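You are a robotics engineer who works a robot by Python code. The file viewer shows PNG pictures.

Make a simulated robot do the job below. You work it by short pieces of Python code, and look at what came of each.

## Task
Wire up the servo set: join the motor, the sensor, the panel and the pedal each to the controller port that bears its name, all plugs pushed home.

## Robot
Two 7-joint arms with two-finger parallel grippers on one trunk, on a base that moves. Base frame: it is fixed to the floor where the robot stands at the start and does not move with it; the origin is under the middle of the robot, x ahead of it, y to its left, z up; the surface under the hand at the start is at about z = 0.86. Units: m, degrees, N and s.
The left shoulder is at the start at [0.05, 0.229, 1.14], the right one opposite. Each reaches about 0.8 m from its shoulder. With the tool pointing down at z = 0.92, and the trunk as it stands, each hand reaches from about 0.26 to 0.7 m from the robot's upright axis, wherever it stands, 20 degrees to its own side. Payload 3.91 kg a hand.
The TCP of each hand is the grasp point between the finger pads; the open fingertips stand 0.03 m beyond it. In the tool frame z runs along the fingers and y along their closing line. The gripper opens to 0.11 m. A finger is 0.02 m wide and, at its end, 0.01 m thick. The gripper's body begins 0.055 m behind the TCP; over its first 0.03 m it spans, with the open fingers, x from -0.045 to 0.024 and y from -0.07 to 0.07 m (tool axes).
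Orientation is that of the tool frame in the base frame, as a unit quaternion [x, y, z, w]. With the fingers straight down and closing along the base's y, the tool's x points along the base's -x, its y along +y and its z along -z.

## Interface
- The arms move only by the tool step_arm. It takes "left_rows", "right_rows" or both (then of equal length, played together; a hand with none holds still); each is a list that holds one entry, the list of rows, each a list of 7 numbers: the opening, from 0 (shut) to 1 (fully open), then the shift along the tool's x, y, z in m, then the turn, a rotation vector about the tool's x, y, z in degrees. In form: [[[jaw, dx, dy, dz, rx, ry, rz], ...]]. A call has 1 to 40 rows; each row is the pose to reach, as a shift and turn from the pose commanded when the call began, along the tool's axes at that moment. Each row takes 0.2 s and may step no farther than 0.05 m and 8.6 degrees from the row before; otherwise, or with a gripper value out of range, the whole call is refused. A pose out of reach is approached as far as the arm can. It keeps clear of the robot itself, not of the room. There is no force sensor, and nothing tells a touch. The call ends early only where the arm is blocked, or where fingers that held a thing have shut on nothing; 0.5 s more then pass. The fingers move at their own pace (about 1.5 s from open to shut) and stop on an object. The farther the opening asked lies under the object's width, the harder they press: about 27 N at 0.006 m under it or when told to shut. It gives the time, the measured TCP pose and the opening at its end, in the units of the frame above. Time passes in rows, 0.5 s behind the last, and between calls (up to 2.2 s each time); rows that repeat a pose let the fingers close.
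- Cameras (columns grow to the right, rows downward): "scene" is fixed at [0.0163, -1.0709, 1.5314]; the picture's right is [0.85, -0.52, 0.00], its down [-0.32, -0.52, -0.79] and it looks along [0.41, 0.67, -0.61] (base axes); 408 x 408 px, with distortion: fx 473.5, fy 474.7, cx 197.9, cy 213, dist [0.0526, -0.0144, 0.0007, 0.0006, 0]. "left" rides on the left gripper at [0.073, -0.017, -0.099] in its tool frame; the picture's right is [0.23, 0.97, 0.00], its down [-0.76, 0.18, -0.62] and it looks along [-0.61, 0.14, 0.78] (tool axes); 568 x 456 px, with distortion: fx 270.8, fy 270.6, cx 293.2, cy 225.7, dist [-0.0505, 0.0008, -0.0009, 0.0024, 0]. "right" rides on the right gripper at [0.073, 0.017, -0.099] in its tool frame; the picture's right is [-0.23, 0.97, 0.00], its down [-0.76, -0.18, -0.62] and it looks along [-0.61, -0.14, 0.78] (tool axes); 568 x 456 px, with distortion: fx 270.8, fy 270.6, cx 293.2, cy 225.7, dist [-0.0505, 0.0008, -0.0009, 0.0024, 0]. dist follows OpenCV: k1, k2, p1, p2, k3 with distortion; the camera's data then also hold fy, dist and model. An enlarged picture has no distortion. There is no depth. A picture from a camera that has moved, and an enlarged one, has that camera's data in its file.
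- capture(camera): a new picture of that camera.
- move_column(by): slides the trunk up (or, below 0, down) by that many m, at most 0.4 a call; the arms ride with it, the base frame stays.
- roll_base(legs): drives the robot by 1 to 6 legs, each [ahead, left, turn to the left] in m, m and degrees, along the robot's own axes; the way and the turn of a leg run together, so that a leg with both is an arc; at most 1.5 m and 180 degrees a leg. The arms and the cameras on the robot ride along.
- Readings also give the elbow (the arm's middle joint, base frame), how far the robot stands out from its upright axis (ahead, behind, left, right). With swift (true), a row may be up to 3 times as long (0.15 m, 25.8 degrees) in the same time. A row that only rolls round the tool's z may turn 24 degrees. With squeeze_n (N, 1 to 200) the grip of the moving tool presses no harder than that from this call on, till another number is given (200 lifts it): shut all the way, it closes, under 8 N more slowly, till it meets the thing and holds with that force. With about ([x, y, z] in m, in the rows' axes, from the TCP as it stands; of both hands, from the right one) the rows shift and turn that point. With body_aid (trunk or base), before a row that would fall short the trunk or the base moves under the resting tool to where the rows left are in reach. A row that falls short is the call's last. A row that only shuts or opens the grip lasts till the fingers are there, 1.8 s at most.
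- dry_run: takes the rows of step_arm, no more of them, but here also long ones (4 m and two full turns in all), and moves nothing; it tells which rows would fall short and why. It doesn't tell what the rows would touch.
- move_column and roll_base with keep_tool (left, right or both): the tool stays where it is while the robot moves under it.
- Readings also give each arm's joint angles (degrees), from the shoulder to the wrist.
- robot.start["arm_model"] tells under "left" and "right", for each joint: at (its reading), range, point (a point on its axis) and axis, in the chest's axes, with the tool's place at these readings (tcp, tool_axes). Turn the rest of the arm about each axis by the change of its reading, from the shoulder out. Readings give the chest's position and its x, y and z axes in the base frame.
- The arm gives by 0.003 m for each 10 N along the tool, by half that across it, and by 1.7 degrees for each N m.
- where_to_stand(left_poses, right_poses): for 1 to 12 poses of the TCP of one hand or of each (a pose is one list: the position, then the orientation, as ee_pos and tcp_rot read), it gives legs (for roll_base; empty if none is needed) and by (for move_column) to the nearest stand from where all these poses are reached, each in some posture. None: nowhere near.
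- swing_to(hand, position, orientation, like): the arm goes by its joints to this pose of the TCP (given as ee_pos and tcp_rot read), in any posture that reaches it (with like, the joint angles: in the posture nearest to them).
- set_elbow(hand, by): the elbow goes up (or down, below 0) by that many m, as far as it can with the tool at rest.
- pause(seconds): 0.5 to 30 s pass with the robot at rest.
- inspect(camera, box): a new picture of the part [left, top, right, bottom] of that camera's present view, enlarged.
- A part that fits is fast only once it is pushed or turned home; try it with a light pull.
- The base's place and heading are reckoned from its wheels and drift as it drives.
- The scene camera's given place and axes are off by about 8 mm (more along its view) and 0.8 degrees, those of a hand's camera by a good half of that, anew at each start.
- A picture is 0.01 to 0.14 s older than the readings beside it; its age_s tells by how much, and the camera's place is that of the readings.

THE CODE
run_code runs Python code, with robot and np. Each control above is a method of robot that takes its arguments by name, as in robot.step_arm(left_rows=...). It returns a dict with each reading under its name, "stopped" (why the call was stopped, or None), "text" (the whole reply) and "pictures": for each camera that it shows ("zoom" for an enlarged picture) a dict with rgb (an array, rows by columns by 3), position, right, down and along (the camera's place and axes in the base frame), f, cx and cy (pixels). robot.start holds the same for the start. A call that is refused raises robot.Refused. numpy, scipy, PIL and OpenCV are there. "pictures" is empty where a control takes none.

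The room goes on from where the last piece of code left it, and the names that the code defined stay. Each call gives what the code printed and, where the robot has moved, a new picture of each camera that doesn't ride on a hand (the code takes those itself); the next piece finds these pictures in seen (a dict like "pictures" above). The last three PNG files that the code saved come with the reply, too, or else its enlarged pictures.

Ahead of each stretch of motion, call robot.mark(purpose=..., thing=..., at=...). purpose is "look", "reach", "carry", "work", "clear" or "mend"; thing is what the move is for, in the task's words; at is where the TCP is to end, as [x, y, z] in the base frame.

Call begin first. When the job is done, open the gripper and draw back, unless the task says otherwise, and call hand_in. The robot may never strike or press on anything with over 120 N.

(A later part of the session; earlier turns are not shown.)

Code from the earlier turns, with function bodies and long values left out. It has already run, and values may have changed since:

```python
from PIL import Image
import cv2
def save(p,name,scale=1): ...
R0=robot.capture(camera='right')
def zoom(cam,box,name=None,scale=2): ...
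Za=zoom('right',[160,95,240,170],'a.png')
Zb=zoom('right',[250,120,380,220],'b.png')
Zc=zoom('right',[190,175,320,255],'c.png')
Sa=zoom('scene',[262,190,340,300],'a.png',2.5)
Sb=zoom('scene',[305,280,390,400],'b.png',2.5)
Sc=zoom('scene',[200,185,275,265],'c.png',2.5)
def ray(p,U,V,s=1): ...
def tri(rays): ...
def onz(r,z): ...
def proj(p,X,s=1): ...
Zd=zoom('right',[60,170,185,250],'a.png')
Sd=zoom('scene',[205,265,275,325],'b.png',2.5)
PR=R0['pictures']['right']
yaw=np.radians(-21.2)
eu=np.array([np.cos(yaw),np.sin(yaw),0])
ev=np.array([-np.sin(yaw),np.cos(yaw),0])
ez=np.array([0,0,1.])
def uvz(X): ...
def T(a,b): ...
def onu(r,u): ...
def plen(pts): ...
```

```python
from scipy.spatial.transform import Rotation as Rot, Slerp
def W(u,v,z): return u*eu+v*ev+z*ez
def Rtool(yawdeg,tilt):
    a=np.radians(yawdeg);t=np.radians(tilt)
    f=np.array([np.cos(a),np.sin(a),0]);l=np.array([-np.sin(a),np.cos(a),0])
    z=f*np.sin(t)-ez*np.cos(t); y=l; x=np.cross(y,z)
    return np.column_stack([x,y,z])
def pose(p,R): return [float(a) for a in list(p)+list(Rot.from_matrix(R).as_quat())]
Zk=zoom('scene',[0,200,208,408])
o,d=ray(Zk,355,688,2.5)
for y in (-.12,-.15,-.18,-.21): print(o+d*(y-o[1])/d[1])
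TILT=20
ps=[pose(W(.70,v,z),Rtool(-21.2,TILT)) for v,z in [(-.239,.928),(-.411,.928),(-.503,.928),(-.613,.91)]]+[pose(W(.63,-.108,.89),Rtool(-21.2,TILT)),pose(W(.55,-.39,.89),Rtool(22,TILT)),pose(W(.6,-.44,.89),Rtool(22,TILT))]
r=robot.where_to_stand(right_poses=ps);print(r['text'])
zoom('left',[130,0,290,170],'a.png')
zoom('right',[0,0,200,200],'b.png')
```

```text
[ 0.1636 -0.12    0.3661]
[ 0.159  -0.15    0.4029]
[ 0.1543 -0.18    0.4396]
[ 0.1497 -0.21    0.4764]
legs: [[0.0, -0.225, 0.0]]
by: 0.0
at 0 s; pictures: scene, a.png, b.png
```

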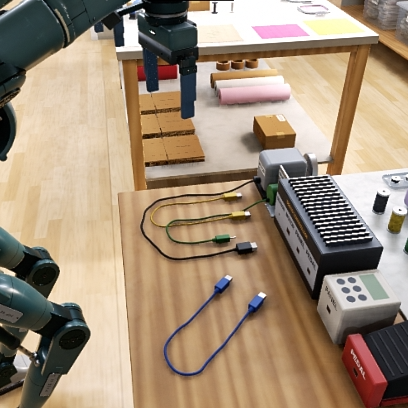

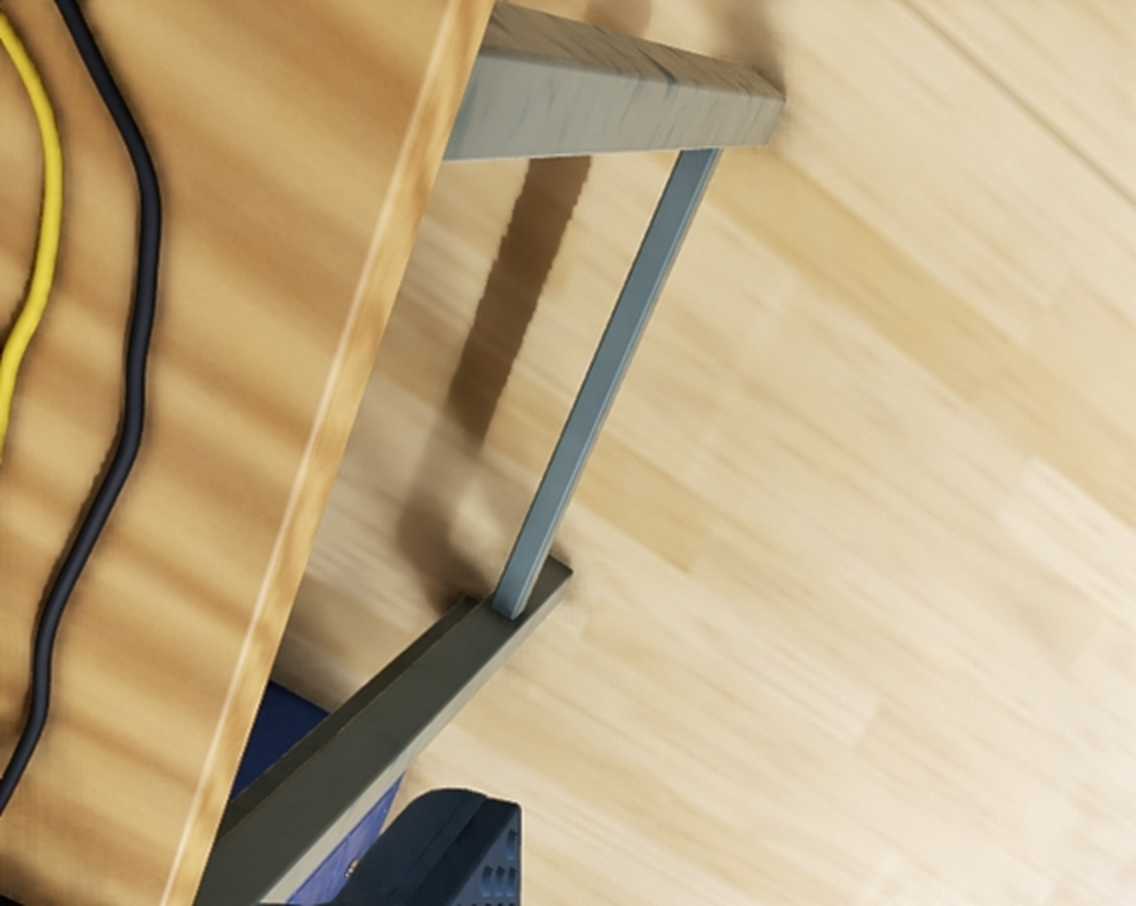

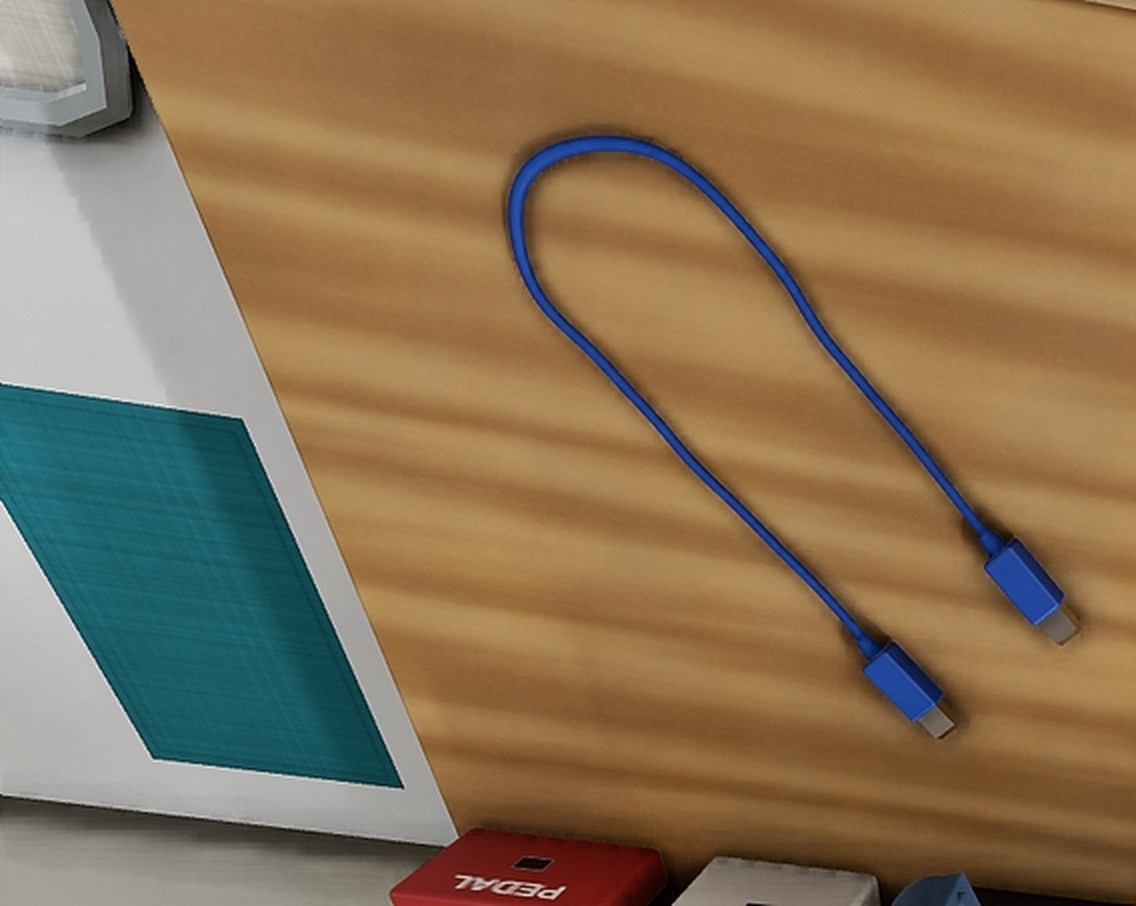

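```python
import time
robot.mark(purpose='reach',thing='blue cable plug for the pedal port',at=[0.351,-0.621,1.219])
r=robot.roll_base(legs=[[0.0,-0.20,0.0]]);print(r['text'])
last=r
t0=time.time()
R1=robot.capture(camera='right');print(time.time()-t0, R1.keys())
save(R1['pictures']['right'],'r.png',2)
```

```text
time: 2.6
left_ee_pos: [0.417, -0.2227, 1.2014]
left_tcp_rot: [-0.002, 1.0, 0.0, 0.0]
left_grip_width: 0.1101
left_joint angles: [114.9, 7.2, -76.0, 75.6, -68.8, 111.5, -104.5]
left_elbow: [0.3325, 0.0385, 1.2738]
right_ee_pos: [0.3536, -0.6296, 1.2173]
right_tcp_rot: [-0.001, 1.0, 0.0, 0.0]
right_grip_width: 0.11
right_joint angles: [-1.0, 124.0, 21.9, 93.3, 126.6, -105.0, 15.3]
right_elbow: [0.07, -0.6887, 1.3194]
trunk travel left (down, up): [-0.36, 0.143]
robot x, y, heading: [-0.0017, -0.206, 0.3]
stands out: [0.461, 0.295, 0.314, 0.551]
chest position: [0.0012, -0.2086, 1.1406]
chest axes: [[1.0, 0.001, 0.0], [-0.001, 1.0, 0.0003], [0.0, -0.0003, 1.0]]
1.1320984363555908 dict_keys(['stopped', 'text', 'taken', 'pictures'])
at 3 s; pictures: scene, r.png
```

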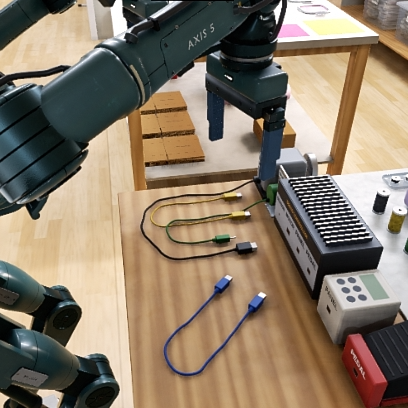

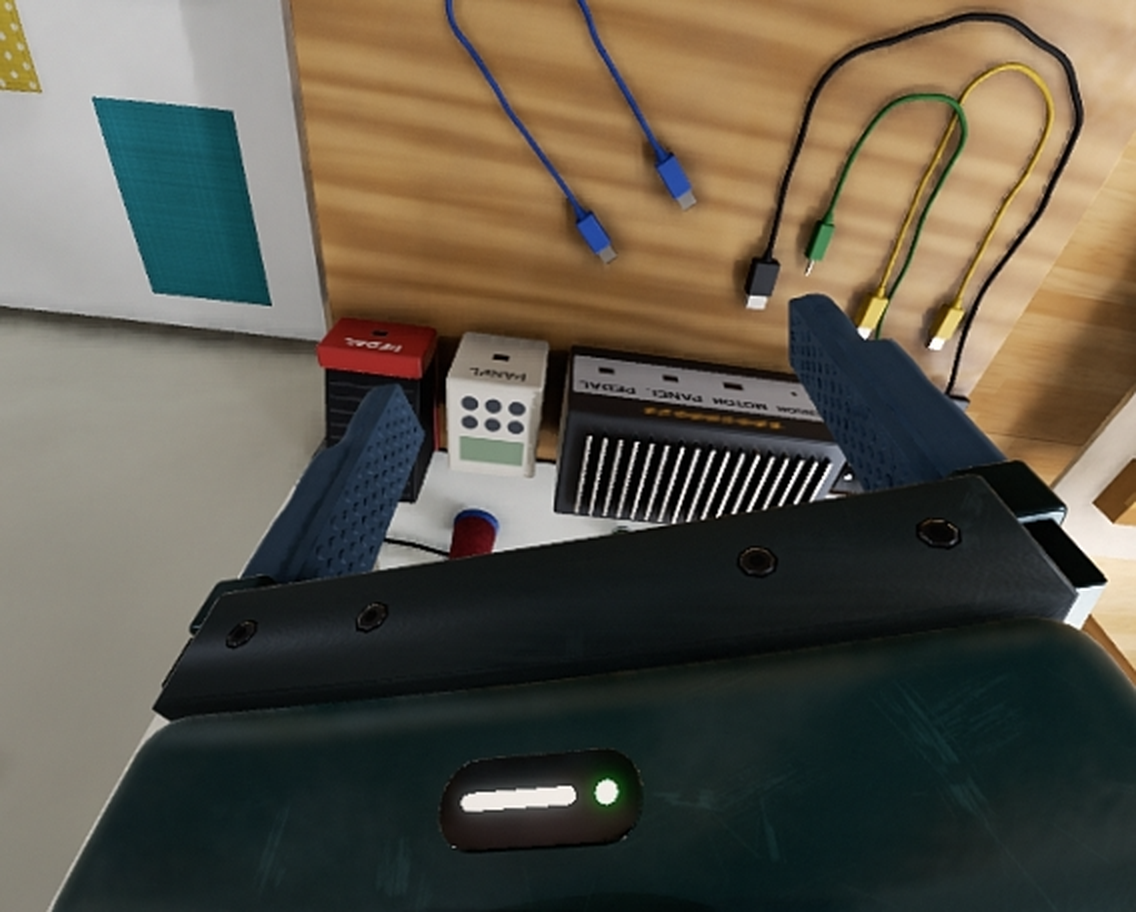

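```python
cmd={'right':[np.array([0.3532,-0.6296,1.2183]),Rtool(0.08,0)],'left':[np.array([0.417,-0.2227,1.2015]),Rtool(0.1,0)]}
CAM_t=np.array([0.073,0.017,-0.099])
# nominal hand-eye from the first picture
Rt0=Rot.from_quat(robot.start['right_tcp_rot']).as_matrix()
Rc0=np.column_stack([PR['right'],PR['down'],PR['along']]); u_,_,vt=np.linalg.svd(Rt0.T@Rc0); HE_R0=u_@vt
HE_t0=Rt0.T@(PR['position']-np.array(robot.start['right_ee_pos'])); print(HE_R0,HE_t0)
HE=[HE_t0.copy(),HE_R0.copy()]
views={}
def camof(p,R): return p+R@HE[0], R@HE[1]
def newview(name):
    P=robot.capture(camera='right')['pictures']['right']
    V=dict(name=name,full=P,tiles=[],cmd=[cmd['right'][0].copy(),cmd['right'][1].copy()],read=[np.array(last['right_ee_pos']),Rot.from_quat(last['right_tcp_rot']).as_matrix()])
    V['c'],V['R']=camof(*V['cmd']); views[name]=V; return V
def aspic(V):
    P=dict(V['full']);P.update(position=V['c'],right=V['R'][:,0],down=V['R'][:,1],along=V['R'][:,2]);return P
def cover(V,pts,w=95,h=76,cam='right',margin=8):
    P=aspic(V);Hh,Ww=P['rgb'].shape[:2]
    px=[]
    for X in pts:
        q=(X-V['c'])@V['R']
        if q[2]<0.02 or abs(q[0]/q[2])>1.2 or abs(q[1]/q[2])>1.0: continue
        a=proj(P,X)
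        if 0<=a[0]<Ww and 0<=a[1]<Hh: px.append(a)
    px=np.array(px);n=0
    while len(px):
        i=np.argmin(px[:,0]); l=int(np.clip(px[i,0]-margin,0,Ww-w))
        s=px[(px[:,0]<=l+w-margin+1)|(l==Ww-w)]
        s=s[abs(s[:,1]-px[i,1])<=h-2*margin]
        cy=np.clip((s[:,1].min()+s[:,1].max())/2,px[i,1]-h/2+margin,px[i,1]+h/2-margin)
        t=int(np.clip(cy-h/2,0,Hh-h))
        V['tiles'].append(zoom(cam,[l,t,l+w,t+h]));n+=1
        m=((px[:,0]<=l+w-margin+1)|(l==Ww-w))&((px[:,1]>=t+margin-2)|(t==0))&((px[:,1]<=t+h-margin+2)|(t==Hh-h));m[i]=True
        px=px[~m]
    return n
def samp(V,x,y,usefull=True):
    out=np.zeros(x.shape+(3,),np.float32);ok=np.zeros(x.shape,bool)
    if usefull and 'full' in V:
        p=V['full'];k1,k2,p1,p2,k3=p['dist'];r2=x*x+y*y;k=1+k1*r2+k2*r2*r2
        xd,yd=x*k+2*p1*x*y+p2*(r2+2*x*x), y*k+p1*(r2+2*y*y)+2*p2*x*y
        out=cv2.remap(p['rgb'].astype(np.float32),(p['f']*xd+p['cx']).astype(np.float32),(p['fy']*yd+p['cy']).astype(np.float32),cv2.INTER_LINEAR)
    best=np.zeros(x.shape)
    for p in V['tiles']:
        mx=(p['f']*x+p['cx']).astype(np.float32);my=(p['f']*y+p['cy']).astype(np.float32);Hh,Ww=p['rgb'].shape[:2]
        ins=np.minimum(np.minimum(mx,Ww-1-mx),np.minimum(my,Hh-1-my))
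        sc=np.where(ins>1,round(p['f']/400)*1000+ins,0); m=sc>best
        if m.any():
            o=cv2.remap(p['rgb'].astype(np.float32),mx,my,cv2.INTER_LINEAR);out[m]=o[m];ok|=m;best[m]=sc[m]
    return out,ok
def nrm(V,X):
    q=(np.asarray(X)-V['c'])@V['R'];return q[...,:2]/np.maximum(q[...,2:],1e-3)
def ortho(V,O,a,b,w,h,res):
    i=(np.arange(w)-(w-1)/2)*res;j=(np.arange(h)-(h-1)/2)*res
    X=O+i[None,:,None]*a+j[:,None,None]*b;n=nrm(V,X)
    return samp(V,n[...,0],n[...,1])
def sv(im,name): Image.fromarray(np.clip(im,0,255).astype(np.uint8)).save(name)
facepts=[W(.715,v,z) for v in np.arange(-.645,-.205,.01) for z in (.88,.905,.93,.96)]
V1=newview('v1')
t0=time.time()
print(cover(V1,facepts),cover(V1,[W(u+du,v+dv,.87) for u,v in [(.56,-.383),(.61,-.437),(.63,-.29),(.595,-.253),(.645,-.183),(.645,-.108)] for du in(-.025,.025) for dv in(-.02,.02)]),time.time()-t0)
im,ok=ortho(V1,W(.715,-.43,.915),-ev,-ez,1400,360,.00033);sv(im,'a.png')
im,ok=ortho(V1,W(.6,-.28,.874),-ev,-eu,1400,560,.0003);sv(im,'b.png')
```

```text
[[-0.2288 -0.7622 -0.6055]
 [ 0.9735 -0.1792 -0.1422]
 [-0.0001 -0.622   0.783 ]] [ 0.0722  0.0166 -0.1   ]
4 4 5.561053276062012
at 3 s; pictures: a.png, b.png
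```

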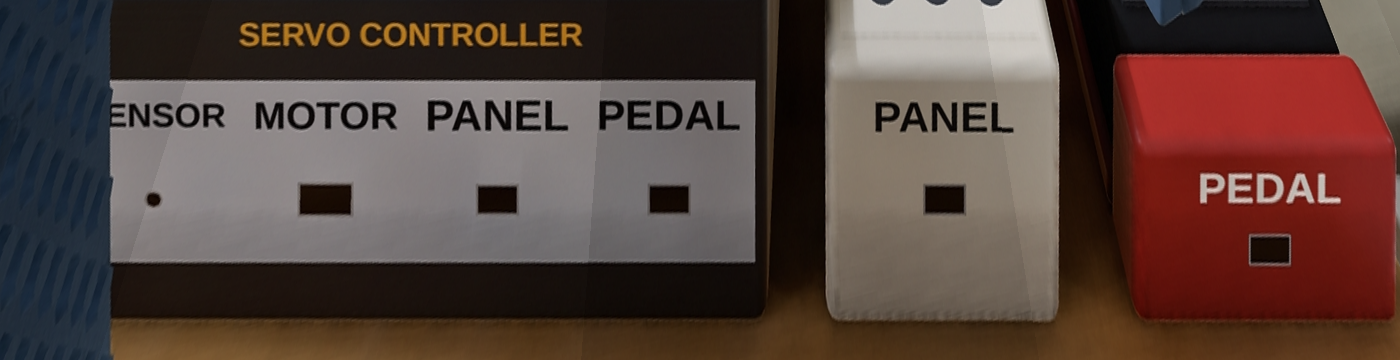

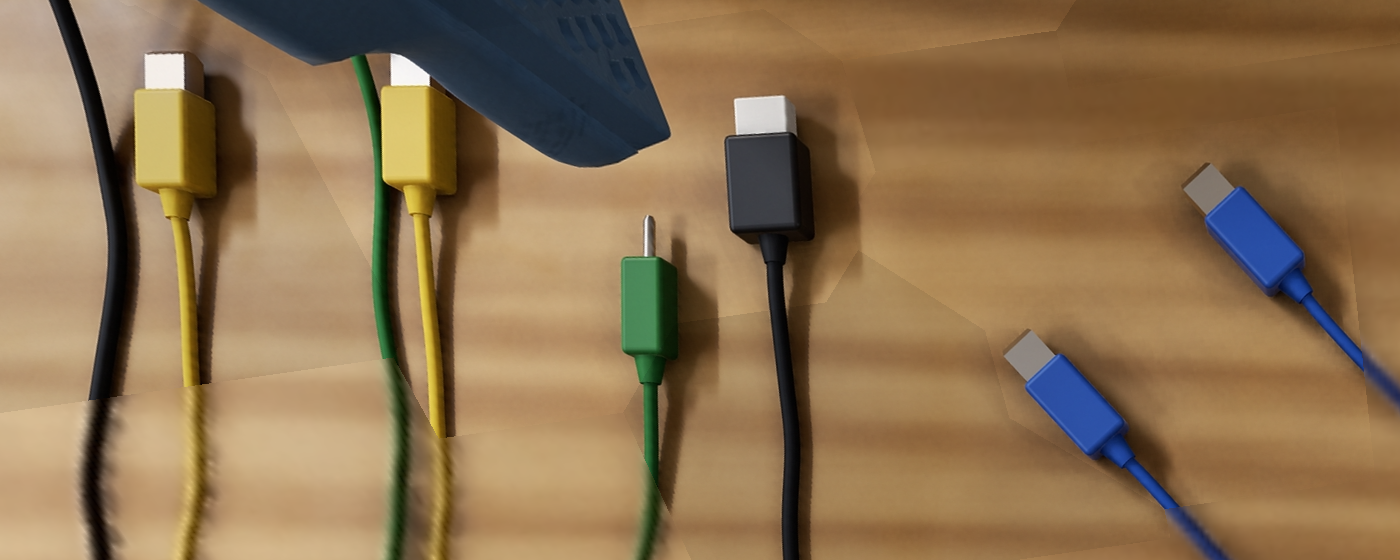

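```python
from scipy.interpolate import PchipInterpolator, CubicSpline
jaw={'right':1.0,'left':1.0}
def torows(hand,poses):
    p0,R0_=cmd[hand]
    return [[float(j)]+[float(a) for a in R0_.T@(p-p0)]+[float(a) for a in Rot.from_matrix(R0_.T@R).as_rotvec(degrees=True)] for p,R,j in poses]
def plan(hand,wps,vmax=0.04,wmax=7.0,n=None,nmin=2):
    """wps: list of (p,R,jaw); smooth path from the commanded pose"""
    p0,R0_=cmd[hand]
    Q=np.array([np.r_[p0,0,0,0,jaw[hand]]]+[np.r_[p,Rot.from_matrix(R0_.T@R).as_rotvec(degrees=True),j] for p,R,j in wps])
    d=np.maximum(np.maximum(np.linalg.norm(np.diff(Q[:,:3],axis=0),axis=1)/vmax,np.linalg.norm(np.diff(Q[:,3:6],axis=0),axis=1)/wmax),1e-3)
    s=np.r_[0,np.cumsum(d**0.75)];s/=s[-1];f=PchipInterpolator(s,Q)
    def tm(t,a=0.25):
        v=1/(1-a);return np.where(t<a,v*t*t/(2*a),np.where(t>1-a,1-v*(1-t)**2/(2*a),v*(t-a/2)))
    for N in ([n] if n else range(nmin,41)):
        q=f(tm(np.arange(N+1)/N));dq=np.diff(q,axis=0)
        if np.linalg.norm(dq[:,:3],axis=1).max()<=vmax*1.1 and np.linalg.norm(dq[:,3:6],axis=1).max()<=wmax*1.1: break
    return [(a[:3],R0_@Rot.from_rotvec(a[3:6],degrees=True).as_matrix(),float(np.clip(a[6],0,1))) for a in q[1:]]
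log=[]
def run(right=None,left=None,**kw):
    global last
    a={}
    if right: a['right_rows']=[torows('right',right)]
    if left: a['left_rows']=[torows('left',left)]
    last=robot.step_arm(**a,**kw)
    for h,ps in (('right',right),('left',left)):
        if ps:
            cmd[h]=[ps[-1][0].copy(),ps[-1][1].copy()];jaw[h]=ps[-1][2]
            e=np.array(last[h+'_ee_pos'])-cmd[h][0];er=Rot.from_matrix(Rot.from_quat(last[h+'_tcp_rot']).as_matrix()@cmd[h][1].T).as_rotvec(degrees=True)
            log.append((h,cmd[h][0].copy(),e,er))
            print(h,'rows',len(ps),'stopped',last['stopped'],'err uvz mm',np.round(uvz(e)*1e3,1),'rot',np.round(uvz(er),2),'grip',last[h+'_grip_width'],'q',last[h+'_joint angles'],'elbow',last[h+'_elbow'],'chest z',last['chest position'][2])
    return last
def dry(right): print(robot.dry_run(right_rows=[torows('right',right)])['text'])
ZT=0.861
def grasp_pose(c,yawdeg,tip=0.0055,back=0.001):
    R=Rtool(yawdeg,TILT);f=np.array([np.cos(np.radians(yawdeg)),np.sin(np.radians(yawdeg)),0])
    t=np.array([c[0],c[1],ZT+tip])-back*f
    return t-0.03*R[:,2],R
gp,gR=grasp_pose(W(.6125,-.4467,0),21)
pre=gp-0.05*gR[:,2]
ps=plan('right',[(pre,gR,0.36)])
Ri=Rtool(-21.2,TILT)
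dry(ps+[(gp,gR,.36),(W(.69,-.62,.915),Ri,.3),(W(.69,-.42,.93),Ri,.3),(W(.69,-.25,.93),Ri,.3)])
```

```text
every row is in reach
at 3 s; pictures: scene
```

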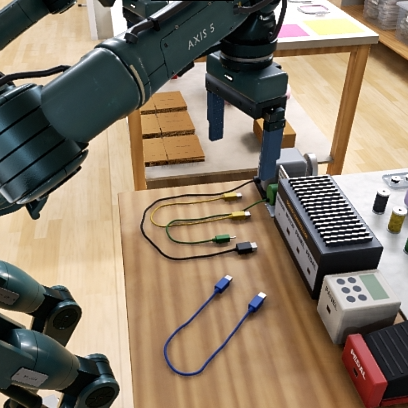

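```python
def mark(purpose,thing,at): robot.mark(purpose=purpose,thing=thing,at=[float(round(a,4)) for a in at])
mark('reach','blue cable plug for the pedal',gp)
run(ps)
V2=newview('v2');save(V2['full'],'r.png',2)
print(cover(V2,facepts,w=142,h=114),cover(V2,[W(u+du,v+dv,.87) for u,v in [(.6125,-.4467)] for du in np.arange(-.025,.031,.005) for dv in np.arange(-.02,.031,.005)]))
im,ok=ortho(V2,W(.715,-.43,.915),-ev,-ez,1400,360,.00033);sv(im,'a.png')
```

```text
right rows 9 stopped None err uvz mm [-1.9  1.9  1.4] rot [-0.02 -0.05 -0.17] grip 0.039 q [-8.5, 62.4, 25.0, 116.0, 72.6, -94.6, -6.6] elbow [0.0502, -0.7168, 1.0015] chest z 1.1407
7 3
at 5 s; pictures: scene, r.png, a.png
```

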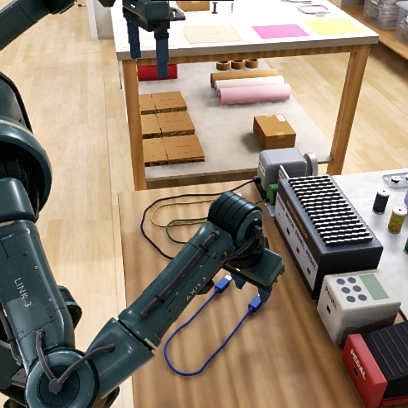

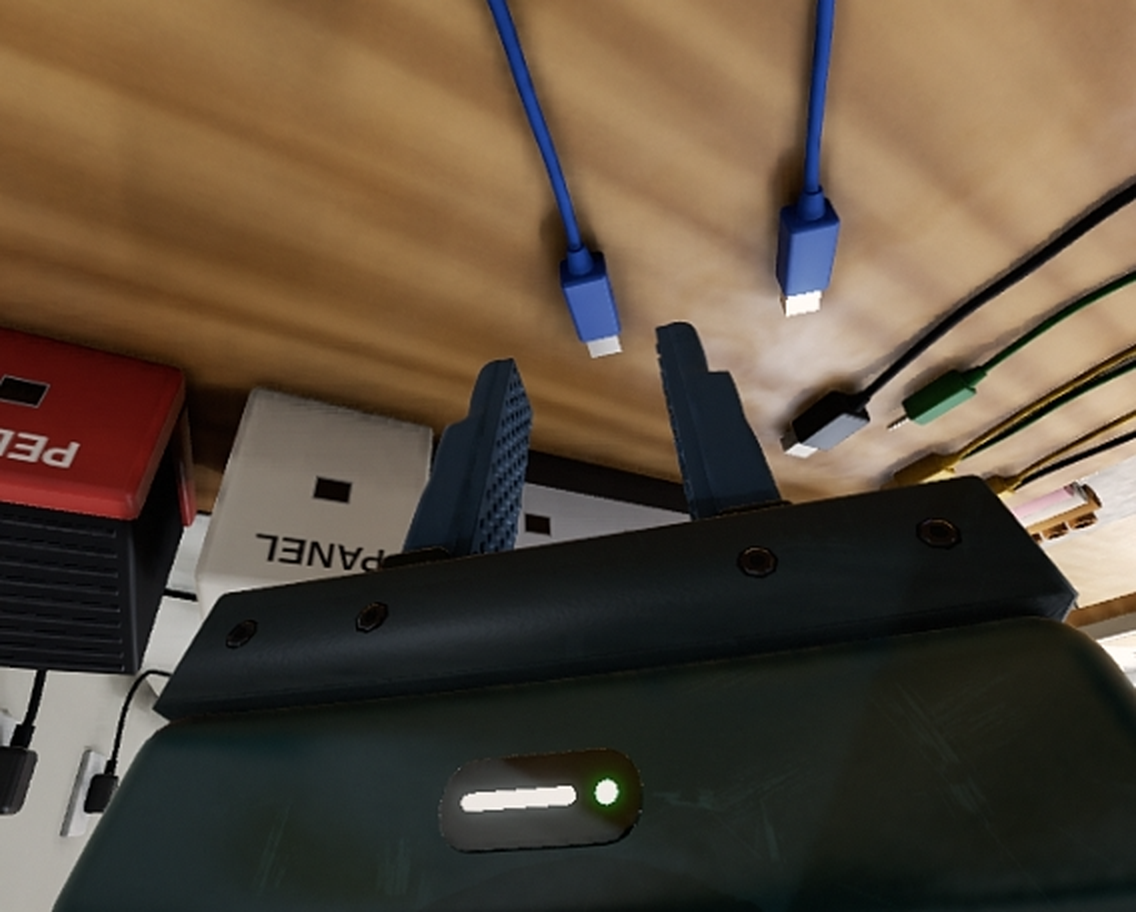

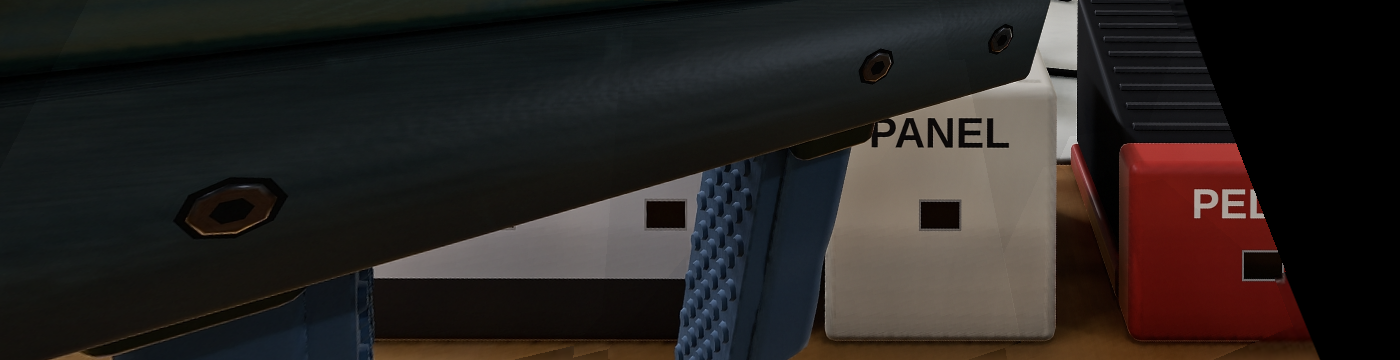

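```python
def look(V,X,span,px=600,up=None):
    """virtual camera aimed at X, upright; returns image and pixel->normalised map"""
    a=X-V['c'];D=np.linalg.norm(a);a=a/D;r=np.cross(a,ez if up is None else up);r/=np.linalg.norm(r);d=np.cross(a,r);res=span/px
    im,ok=ortho(V,X,r,d,px,px,res)
    c,R=V['c'].copy(),V['R'].copy()
    def tonorm(U,Vv):
        q=(X+(U-(px-1)/2)*res*r+(Vv-(px-1)/2)*res*d-c)@R;return q[:2]/q[2]
    def topix(n):
        q=R@np.r_[n,1];q=q*D/(q@a);return np.array([q@r/res+(px-1)/2,q@d/res+(px-1)/2])
    return im,tonorm,topix
b2=W(.6125,-.4467,.872);b1=W(.563,-.393,.872)
cover(V2,[b1+W(du,dv,0) for du in np.arange(-.02,.031,.005) for dv in np.arange(-.02,.031,.005)])
tp,tR=cmd['right']
cover(V2,[tp+tR@np.array([x,y,z]) for x in(-.012,0,.012) for y in(-.034,-.026,-.018,.018,.026,.034) for z in(.01,.02,.033)])
i1,n1,_=look(V2,b2+W(.006,.005,0),.06,700);i2,n2,_=look(V1,b2+W(.006,.005,0),.06,700)
sv(np.hstack([i1,i2]),'a.png')
i3,n3,t3=look(V2,tp+tR[:,2]*.025,.08,700);i4,n4,_=look(V2,W(.715,-.509,.904),.03,700)
i3=np.ascontiguousarray(i3)
for x in(-.01,.01):
    for y in(-.0195,.0195): cv2.circle(i3,tuple(int(round(a)) for a in t3(nrm(V2,tp+tR@np.array([x,y,.03])))),3,(255,0,0),-1)
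sv(np.hstack([i3*1.3,i4*1.5]),'b.png')
```

```text
at 5 s; pictures: a.png, b.png
```

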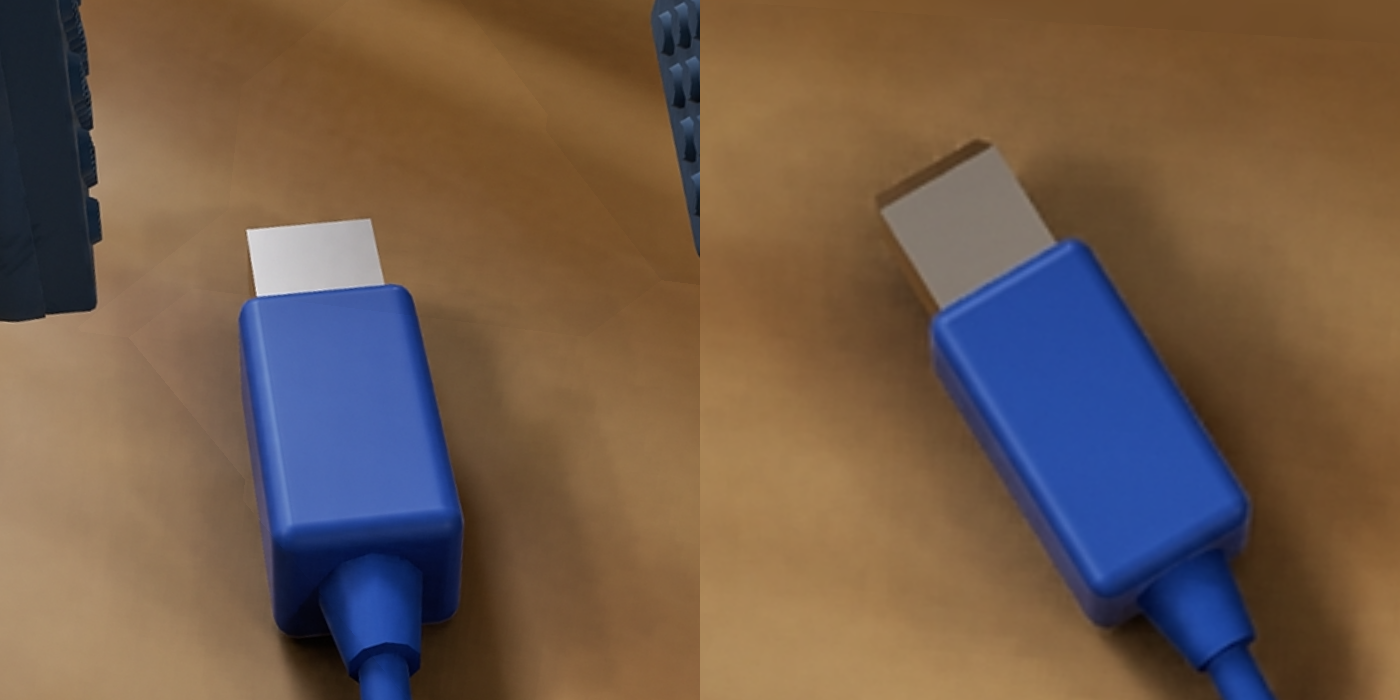

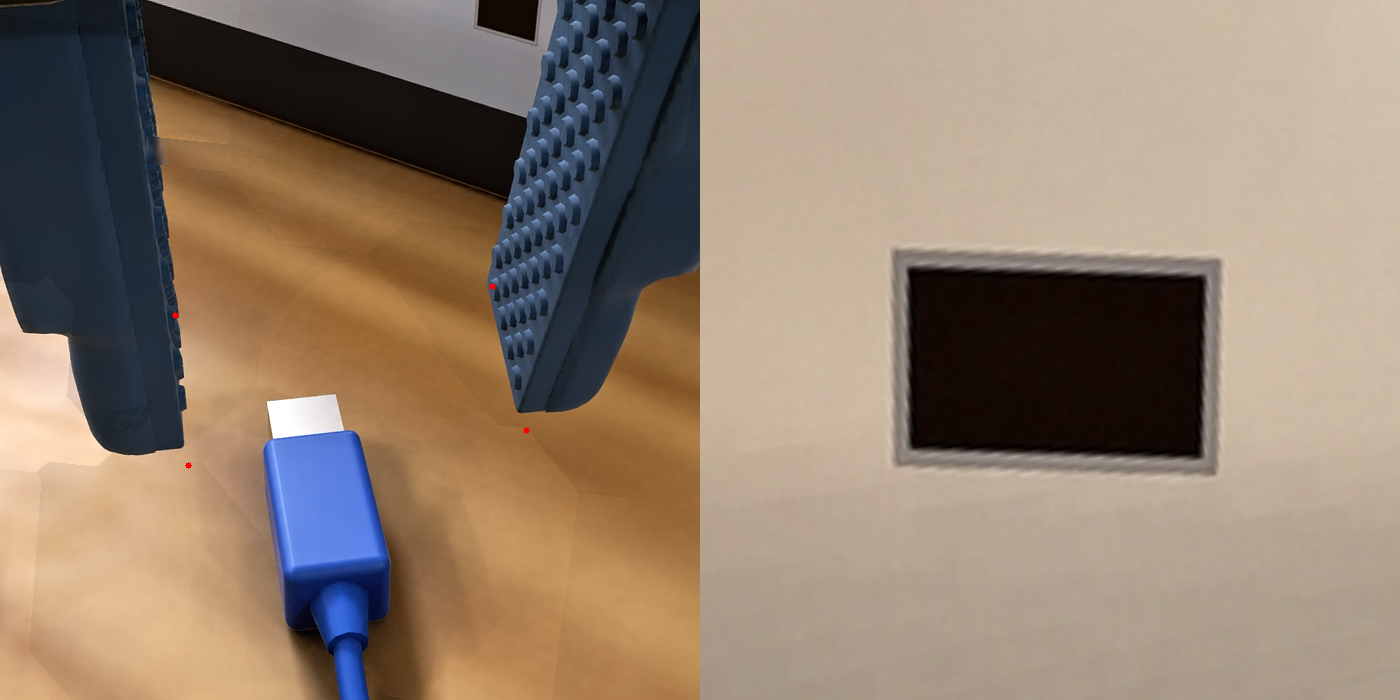

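```python
from scipy.optimize import least_squares
from scipy import ndimage as ndi
def orth(M): u_,_,vt=np.linalg.svd(M);return u_@vt
def Rof(p): return orth(np.column_stack([p['right'],p['down'],p['along']]))
V0=dict(name='v0',tiles=[Za,Zb,Zc,Zd],c=PR['position']+np.array([0,-.006,0]),R=Rof(PR),free=True);views['v0']=V0
VS=dict(name='sc',tiles=[Sa,Sb,Sc,Sd],c=np.array(Sa['position'])+np.array([0,-.006,0]),R=Rof(Sa),free=True);views['sc']=VS
for V in (V0,VS): V['c0']=V['c'].copy();V['R0']=V['R'].copy()
RES=.000125
def gray(im): return im[...,0]*.3+im[...,1]*.59+im[...,2]*.11
def opx(U,Vv): return W(.715,-.43-(U-699.5)*.00033,.915-(Vv-179.5)*.00033)
feat={};tmpl={};obs={}
L=[('c',x,115) for x in (135,170,205,270,305,345,380,445,480,515,550,620,655,690,722)]+[('c',x,35) for x in (260,320,385,440,500,560)]+[('n',x,117) for x in (893,925,960,995)]+[('d',x,188) for x in (1217,1250,1285,1320)]
for i,(g,U,Vv) in enumerate(L):
    k=f'{g}L{i}';feat[k]=opx(U,Vv);tmpl[k]=gray(ortho(V1,feat[k],-ev,-ez,88,112,RES)[0])
PORT={'cS':(153.5,199.5,.0046,.0046),'cM':(326,199.5,.0168,.0098),'cN':(497.5,199.5,.0127,.009),'cD':(669.5,199.5,.0127,.009),'nP':(944.5,199,.0127,.009),'dP':(1270,250,.0127,.009)}
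CS=[(1,1),(-1,1),(-1,-1),(1,-1)]
for k,(U,Vv,w,h) in PORT.items():
    if k=='cS': feat[k]=opx(U,Vv)
    else:
        for i,(a,b) in enumerate(CS): feat[f'{k}{i}']=opx(U,Vv)+a*w/2*ev+b*h/2*ez
def portc(k): return feat[k].copy() if k=='cS' else np.mean([feat[f'{k}{i}'] for i in range(4)],axis=0)
def subpk(a,i):
    if i<=0 or i>=len(a)-1: return float(i)
    d=a[i-1]-2*a[i]+a[i+1];return i+(0.5*(a[i-1]-a[i+1])/d if d else 0)
def rfit(x,y):
    x=np.array(x);y=np.array(y);m=abs(y-np.median(y))<6
    for _ in range(4):
        c=np.polyfit(x[m],y[m],1);e=abs(np.polyval(c,x)-y);m=e<max(3*np.median(e),.3)
    return c,np.median(e)
def port_obs(V,k,srch=.008):
    res=.00005;w,h=PORT[k][2:];C=portc(k);Wd=int((w+2*srch)/res);Hd=int((h+2*srch)/res)
    im,ok=ortho(V,C,-ev,-ez,Wd,Hd,res);g=ndi.gaussian_filter(gray(im),1.5)
    tw,th=int(w/res),int(h/res);t=np.ones((th+20,tw+20),np.float32)
    if k=='cS': cv2.circle(t,((tw+20)//2,(th+20)//2),tw//2,0,-1)
    else: t[10:-10,10:-10]=0
    s=cv2.matchTemplate(g,ndi.gaussian_filter(t,3),cv2.TM_CCOEFF_NORMED);j,i=np.unravel_index(np.argmax(s),s.shape)
    if s[j,i]<.75 or not ok[j+4:j+th+16,i+4:i+tw+16].all(): return {}
    l,tp_,r,b=i+10,j+10,i+10+tw,j+10+th
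    def X(x,y): return C-(x-(Wd-1)/2)*res*ev-(y-(Hd-1)/2)*res*ez
    if k=='cS':
        p=g[j:j+th+20,i:i+tw+20];m=p<(p.min()+np.median(p[t>0]))/2;y,x=ndi.center_of_mass(m);return {k:nrm(V,X(i+x,j+y))}
    gx=np.gradient(g,axis=1);gy=np.gradient(g,axis=0);E=[]
    for x0,sg in((l,-1),(r,1)):
        ys=range(tp_+15,b-15,2);E.append(rfit(list(ys),[x0-9+subpk(sg*gx[y,x0-9:x0+9],np.argmax(sg*gx[y,x0-9:x0+9])) for y in ys])[0])
    for y0,sg in((tp_,-1),(b,1)):
        xs=range(l+15,r-15,2);E.append(rfit(list(xs),[y0-9+subpk(sg*gy[y0-9:y0+9,x],np.argmax(sg*gy[y0-9:y0+9,x])) for x in xs])[0])
    o={}
    for n,(a,bb) in enumerate([(0,2),(1,2),(1,3),(0,3)]):
        x,y=np.linalg.solve([[1,-E[a][0]],[-E[bb][0],1]],[E[a][1],E[bb][1]]);o[f'{k}{n}']=nrm(V,X(x,y))
    return o
def face_obs(V,srch=.008):
    o={};m=int(srch/RES)
    for k,t in tmpl.items():
        if ((feat[k]-V['c'])@V['R'])[2]<.03: continue
        im,ok=ortho(V,feat[k],-ev,-ez,88+2*m,112+2*m,RES)
        if not ok.any(): continue
        s=cv2.matchTemplate(ndi.gaussian_filter(gray(im),2),ndi.gaussian_filter(t,1),cv2.TM_CCOEFF_NORMED);j,i=np.unravel_index(np.argmax(s),s.shape)
        if s[j,i]>.92 and ok[j:j+112,i:i+88].all() and 0<i<2*m and 0<j<2*m:
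            o[k]=nrm(V,feat[k]-(subpk(s[j],i)-m)*RES*ev-(subpk(s[:,i],j)-m)*RES*ez)
    for k in PORT: o.update(port_obs(V,k,srch))
    obs.setdefault(V['name'],{}).update(o);return list(o)
for V in (V0,V1,V2,VS): print(V['name'],face_obs(V,.012))
def pn(p,U,Vv,s): return np.array([((U+.5)/s-.5-p['cx'])/p['f'],((Vv+.5)/s-.5-p['cy'])/p['f']])
obs['v2'].update(xb2L=n1(246.5,229.5),xb2R=n1(371,219));obs['v1'].update(xb2L=n2(181,211),xb2R=n2(293,146))
obs['v0'].update(xb2L=pn(Za,547,717,2),xb2R=pn(Za,497,761,2));obs['sc'].update(xb2L=pn(Sd,813,468,2.5),xb2R=pn(Sd,892,509,2.5))
feat['xb2L']=W(.6246,-.422,.8727);feat['xb2R']=W(.6328,-.430,.8724)
for k,a,b in [('xg',(347,381),(488,666)),('xy2R',(934,668),(562,136)),('xy2L',(986,672),(545,101))]:
    obs['v0'][k]=pn(Zb,*a,2);obs['sc'][k]=pn(Sc,*b,2.5);feat[k]=T(ray(Zb,*a,2),ray(Sc,*b,2.5))
def BA(verbose=True):
    global yawF,uF
    vs=[v for v in views if len(obs.get(v,{}))>=4];fs=[k for k in feat if sum(k in obs[v] for v in vs)>=1]
    fi={k:i for i,k in enumerate(fs)};nv=len(vs)
    x0=np.r_[np.zeros(6),0,.715,.715,.715,np.zeros(6*nv),np.array([feat[k] for k in fs]).ravel()]
    O=[(np.array([fi[k] for k in obs[v]]),np.array(list(obs[v].values()))) for v in vs]
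    grp={g:np.array([fi[k] for k in fs if k[0]==g]) for g in 'cnd'}
    def unpack(x):
        ht=HE_t0+x[:3];hR=HE_R0@Rot.from_rotvec(x[3:6]).as_matrix();cams=[]
        for i,v in enumerate(vs):
            d=x[10+6*i:16+6*i];V=views[v];dR=Rot.from_rotvec(d[3:]).as_matrix()
            if V.get('free'): cams.append((V['c0']+d[:3],dR@V['R0']))
            else:
                R=dR@orth(V['cmd'][1]+V['read'][1]);p=.75*V['cmd'][0]+.25*V['read'][0]+d[:3];cams.append((p+R@ht,R@hR))
        return ht,hR,cams,x[10+6*nv:].reshape(-1,3)
    def res(x,split=False):
        ht,hR,cams,F=unpack(x);r=[]
        for (c,R),(ii,n) in zip(cams,O):
            q=(F[ii]-c)@R;r.append(((q[:,:2]/q[:,2:]-n)/.0004).ravel())
        if split: return r
        r+=[x[:3]/.003,x[3:6]/.006]
        for Xt,n,sg in fingerobs:
            q=(Xt-ht)@hR;r.append((q[:2]/q[2]-n)/sg)
        for i,v in enumerate(vs):
            d=x[10+6*i:16+6*i];fr=views[v].get('free');r+=[d[:3]/(.012 if fr else .0007),d[3:]/(.015 if fr else .002)]
        a=yaw+x[6];nu=np.array([np.cos(a),np.sin(a),0]);nv_=np.array([-nu[1],nu[0],0])
        for j,g in enumerate('cnd'): r.append((F[grp[g]]@nu-x[7+j])/.00015)
        r.append((x[8:10]-x[7])/.0005)
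        zc=[F[fi['cS']][2]]
        for k in PORT:
            if k=='cS':continue
            P=F[[fi[f'{k}{i}'] for i in range(4)]];r.append(np.array([P[0,2]-P[1,2],P[2,2]-P[3,2],(P[0]-P[3])@nv_,(P[1]-P[2])@nv_])/.00005)
            if k[0]=='c': zc.append(P[:,2].mean())
        r.append((np.array(zc)-np.mean(zc))/.00003)
        return np.concatenate(r)
    s=least_squares(res,x0,loss='soft_l1',f_scale=2,x_scale=.001,max_nfev=40)
    ht,hR,cams,F=unpack(s.x);HE[0],HE[1]=ht,hR
    for v,(c,R) in zip(vs,cams): views[v]['c'],views[v]['R']=c,R
    for k in fs: feat[k]=F[fi[k]].copy()
    yawF=np.degrees(yaw+s.x[6]);uF=s.x[7:10]
    if verbose:
        print('HE dt mm',s.x[:3]*1e3,'dR',np.degrees(s.x[3:6]),'yaw',yawF,uF)
        for i,(v,r) in enumerate(zip(vs,res(s.x,True))): print(v,'rms',round(float(np.sqrt(np.mean(r**2))),2),np.round(uvz(s.x[10+6*i:13+6*i])*1e3,1),np.round(np.degrees(uvz(s.x[13+6*i:16+6*i])),2))
        for k in PORT: print(k,uvz(portc(k)),'' if k=='cS' else np.round(uvz(feat[k+'0']-feat[k+'2'])*1e3,2))
fingerobs=[(np.array([0,0,.03]),(n3(184,447)+n3(518,412)+n3(488,284)+n3(170,312))/4,.006)]
BA()
print(uvz(feat['xb2L']),uvz(feat['xb2R']),np.linalg.norm(feat['xb2L']-feat['xb2R']))
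```

```text
v0 ['cL0', 'cL1', 'cL2', 'cL3', 'cL4', 'cL5', 'cL6', 'cL7', 'cL8', 'cL9', 'cL10', 'cL15', 'cL16', 'cL17', 'cL18', 'cL19', 'nL21', 'nL22', 'nL23', 'nL24', 'dL25', 'dL26', 'dL27', 'dL28', 'cS', 'cM0', 'cM1', 'cM2', 'cM3', 'cN0', 'cN1', 'cN2', 'cN3', 'nP0', 'nP1', 'nP2', 'nP3', 'dP0', 'dP1', 'dP2', 'dP3']
v1 ['cL0', 'cL1', 'cL2', 'cL3', 'cL4', 'cL5', 'cL6', 'cL7', 'cL8', 'cL9', 'cL10', 'cL11', 'cL12', 'cL13', 'cL14', 'cL15', 'cL16', 'cL17', 'cL18', 'cL19', 'cL20', 'nL21', 'nL22', 'nL23', 'nL24', 'dL25', 'dL26', 'dL27', 'dL28', 'cS', 'cM0', 'cM1', 'cM2', 'cM3', 'cN0', 'cN1', 'cN2', 'cN3', 'cD0', 'cD1', 'cD2', 'cD3', 'nP0', 'nP1', 'nP2', 'nP3', 'dP0', 'dP1', 'dP2', 'dP3']
v2 ['nL22', 'nL23', 'nL24', 'dL25', 'cD0', 'cD1', 'cD2', 'cD3', 'nP0', 'nP1', 'nP2', 'nP3']
sc ['cL4', 'cL5', 'cL6', 'cL7', 'cL8', 'cL9', 'cL10', 'cL11', 'cL12', 'cL13', 'cL14', 'cL16', 'cL17', 'cL18', 'cL19', 'cL20', 'nL21', 'nL22', 'nL23', 'nL24', 'dL25', 'dL26', 'dL27', 'dL28', 'cS', 'cM0', 'cM1', 'cM2', 'cM3', 'cN0', 'cN1', 'cN2', 'cN3', 'cD0', 'cD1', 'cD2', 'cD3', 'nP0', 'nP1', 'nP2', 'nP3', 'dP0', 'dP1', 'dP2', 'dP3']
HE dt mm [ 2.6678  0.0579 -3.7878] dR [ 0.1019 -0.023  -0.2158] yaw -20.935100201453366 [0.7143 0.7141 0.7142]
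v1 rms 0.26 [ 0.2  0.6 -0.1] [0.05 0.02 0.02]
v2 rms 0.16 [-0.2 -0.6  0.1] [-0.05 -0.03 -0.02]
v0 rms 0.33 [ 0.5 -1.5  2.9] [-0.14  0.19  0.25]
sc rms 0.28 [-1.  -4.8 -6.5] [ 0.06 -0.25  0.4 ]
cS [ 0.7154 -0.2464  0.904 ] 
cM [ 0.7157 -0.304   0.904 ] [ 0.03 17.1   9.86]
cN [ 0.7159 -0.3617  0.904 ] [-0.02 12.95  9.04]
cD [ 0.7162 -0.4193  0.904 ] [-0.07 13.02  9.02]
nP [ 0.7165 -0.5119  0.904 ] [-0.   12.98  9.02]
dP [ 0.7171 -0.6214  0.8871] [-0.06 12.9   8.68]
[ 0.6263 -0.4251  0.87  ] [ 0.6346 -0.4334  0.8696] 0.011787661552101557
at 5 s; pictures: none, as the robot has not moved
```

```python
# plug frame: origin at centre of the body's front face, x forward, y left, z up
DIM={'rj':dict(Lb=.031,wb=.016,hb=.0145,r=.0015,Lm=.012,wm=.0118,hm=.008,Lt=.014,kind='box')}
def boxsdf(P,c,h,r=0):
    q=abs(P-c)-(np.array(h)-r);return np.linalg.norm(np.maximum(q,0),axis=-1)+np.minimum(q.max(-1),0)-r
def edgepts(D,cam):
    """list of (point, direction, tag) in plug frame for a camera at cam"""
    out=[];c=np.array([-D['Lb']/2,0,0]);h=np.array([D['Lb'],D['wb'],D['hb']])/2-D['r'];I=np.eye(3)
    for a in range(3):
        b,e=(a+1)%3,(a+2)%3
        for sb in(-1,1):
            for se in(-1,1):
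                for t in np.linspace(-.92,.92,14 if a==0 else 9):
                    p=c+I[a]*h[a]*t+I[b]*h[b]*sb+I[e]*h[e]*se;v=cam-p
                    n=np.cross(I[a],v);n/=np.linalg.norm(n)
                    if n[b]*sb+n[e]*se<0:n=-n
                    out.append((p+D['r']*n,I[a],'b' if (v[b]*sb)*(v[e]*se)<0 else None))
    if D['kind']=='box':
        for t in np.linspace(-.8,.8,14): out.append((np.array([D['Lm'],t*D['wm']/2,D['hm']/2]),I[1],'m'))
        for s in(-1,1):
            for t in np.linspace(.2,.9,12): out.append((np.array([D['Lm']*t,s*D['wm']/2,D['hm']/2]),I[0],'m'))
    else:
        rp=D['wm']/2
        for s in(-1,1):
            for t in np.linspace(.2,.75,12):
                p=np.array([D['Lm']*t,0,0]);n=np.cross(I[0],cam-p);out.append((p+s*rp*n/np.linalg.norm(n),I[0],'m'))
    return out
def visible(V,D,pp,Rp,cam,E):
    keep=[];ts=np.linspace(-.04,.06,101)
    if 'cmd' in V:
        Rt=V['R']@HE[1].T;pt=V['c']-Rt@HE[0];g=V.get('grip',.11)/2
    for i,(p,d,tag) in enumerate(E):
        if tag is None: continue
        v=cam-p;v/=np.linalg.norm(v);P=p+ts[:,None]*v
        xr=P[:,0]+D['Lb'];rad=np.where(xr>-.010,.0052,.003)
        if (np.where(xr<0,np.hypot(P[:,1],P[:,2])-rad,1)<.0004).any(): continue
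        if tag=='m' and boxsdf(P[ts>0],[-D['Lb']/2,0,0],[D['Lb']/2,D['wb']/2,D['hb']/2],D['r']).min()<.0005: continue
        if 'cmd' in V:
            Q=((P[ts>-.0005]@Rp.T+pp)-pt)@Rt;Q[:,1]=abs(Q[:,1])
            if boxsdf(Q,[0,g+.008,-.015],[.0105,.008,.046]).min()<.0004: continue
        keep.append(i)
    return keep
def fitplug(Vs,D,pp,Rp,prior=(.003,.003,.003,.05,.05,.1),freed=(),rng=(.002,.001,.0005,.0004),draw=None,span=.055):
    D=dict(D);p0,R0_=pp.copy(),Rp.copy();D0=dict(D);x=np.zeros(6+len(freed))
    def un(x):
        Dn=dict(D0)
        for k,a in zip(freed,x[6:]):Dn[k]=D0[k]+a
        return p0+R0_@x[:3],R0_@Rot.from_rotvec(x[3:6]).as_matrix(),Dn
    for rg in rng:
        pp,Rp,D=un(x);M=[]
        for V in Vs:
            cam=(V['c']-pp)@Rp;E=edgepts(D,cam);ii=np.array(visible(V,D,pp,Rp,cam,E))
            P=np.array([E[i][0] for i in ii])@Rp.T+pp;Dr=np.array([E[i][1] for i in ii])@Rp.T
            a=nrm(V,P);t=nrm(V,P+Dr*.001)-a;t/=np.linalg.norm(t,axis=1)[:,None];n=np.c_[-t[:,1],t[:,0]]
            dep=((pp-V['c'])@V['R'])[2];st=.0002;K=int(rg/dep/st)+6;s=np.arange(-K,K+1)*st
            G=a[:,None]+s[None,:,None]*n[:,None];im,ok=samp(V,G[...,0],G[...,1],False)
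            g=np.linalg.norm(ndi.gaussian_filter1d(im,2.5,axis=1,order=1),axis=2);g[:,:3]=0;g[:,-3:]=0
            j=np.argmax(g*(1-.4*(s/s[-1])**2),axis=1);off=np.array([(subpk(g[i],j[i])-K)*st for i in range(len(j))])
            m=ok.all(1)&(g.max(1)>2.5)&(j>3)&(j<2*K-3)
            M.append((ii[m],(a+off[:,None]*n)[m],n[m]))
        def res(x):
            pp,Rp,D=un(x);r=[]
            for V,(ii,q,n) in zip(Vs,M):
                E=edgepts(D,(V['c']-pp)@Rp);P=np.array([E[i][0] for i in ii]).reshape(-1,3)@Rp.T+pp
                r.append(((nrm(V,P)-q)*n).sum(1)/.0008)
            return np.concatenate(r+[x[:6]/np.array(prior),x[6:]/.002])
        S=least_squares(res,x,loss='cauchy' if rg<.0011 else 'soft_l1',x_scale=.001,max_nfev=15);x=S.x
    pp,Rp,D=un(x)
    print('fit n',[len(m[0]) for m in M],'med',round(float(np.median(abs(S.fun))),2),'d mm',np.round(x[:3]*1e3,2),'deg',np.round(np.degrees(x[3:6]),2),{k:round(D[k]*1e3,2) for k in freed},'uvz',uvz(pp),'ypr',np.round(Rot.from_matrix(Rp).as_euler('ZYX',degrees=True),2))
    if draw:
        ims=[]
        for V,(ii,q,n) in zip(Vs,M):
            im,_,tpx=look(V,pp-Rp[:,0]*.008,span,480);im=np.ascontiguousarray(im);E=edgepts(D,(V['c']-pp)@Rp)
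            for i,qq in zip(ii,q):
                cv2.circle(im,tuple(int(round(a)) for a in tpx(qq)),1,(0,255,255),-1);cv2.circle(im,tuple(int(round(a)) for a in tpx(nrm(V,Rp@E[i][0]+pp))),1,(255,0,0),-1)
            ims.append(im)
        sv(np.hstack(ims),draw)
    return pp,Rp,D
def Rz(d): return Rot.from_euler('z',d,degrees=True).as_matrix()
V2['grip']=.039
Rp=Rz(22);pp=(feat['xb2L']+feat['xb2R'])/2-Rp@np.array([.012,0,.004])
pb2,Rb2,Dn=fitplug([V2,V1,V0,VS],DIM['rj'],pp,Rp,freed=('Lb','wb','hb','Lm','wm','hm','r'),draw='a.png')
```

```text
fit n [92, 94, 91, 94] med 0.16 d mm [1.02 0.07 0.  ] deg [ 0.02  0.66 -0.1 ] {'Lb': np.float64(29.77), 'wb': np.float64(15.82), 'hb': np.float64(13.37), 'Lm': np.float64(10.97), 'wm': np.float64(11.75), 'hm': np.float64(8.43), 'r': np.float64(1.6)} uvz [ 0.6224 -0.4367  0.8658] ypr [21.9   0.66  0.02]
at 5 s; pictures: a.png
```

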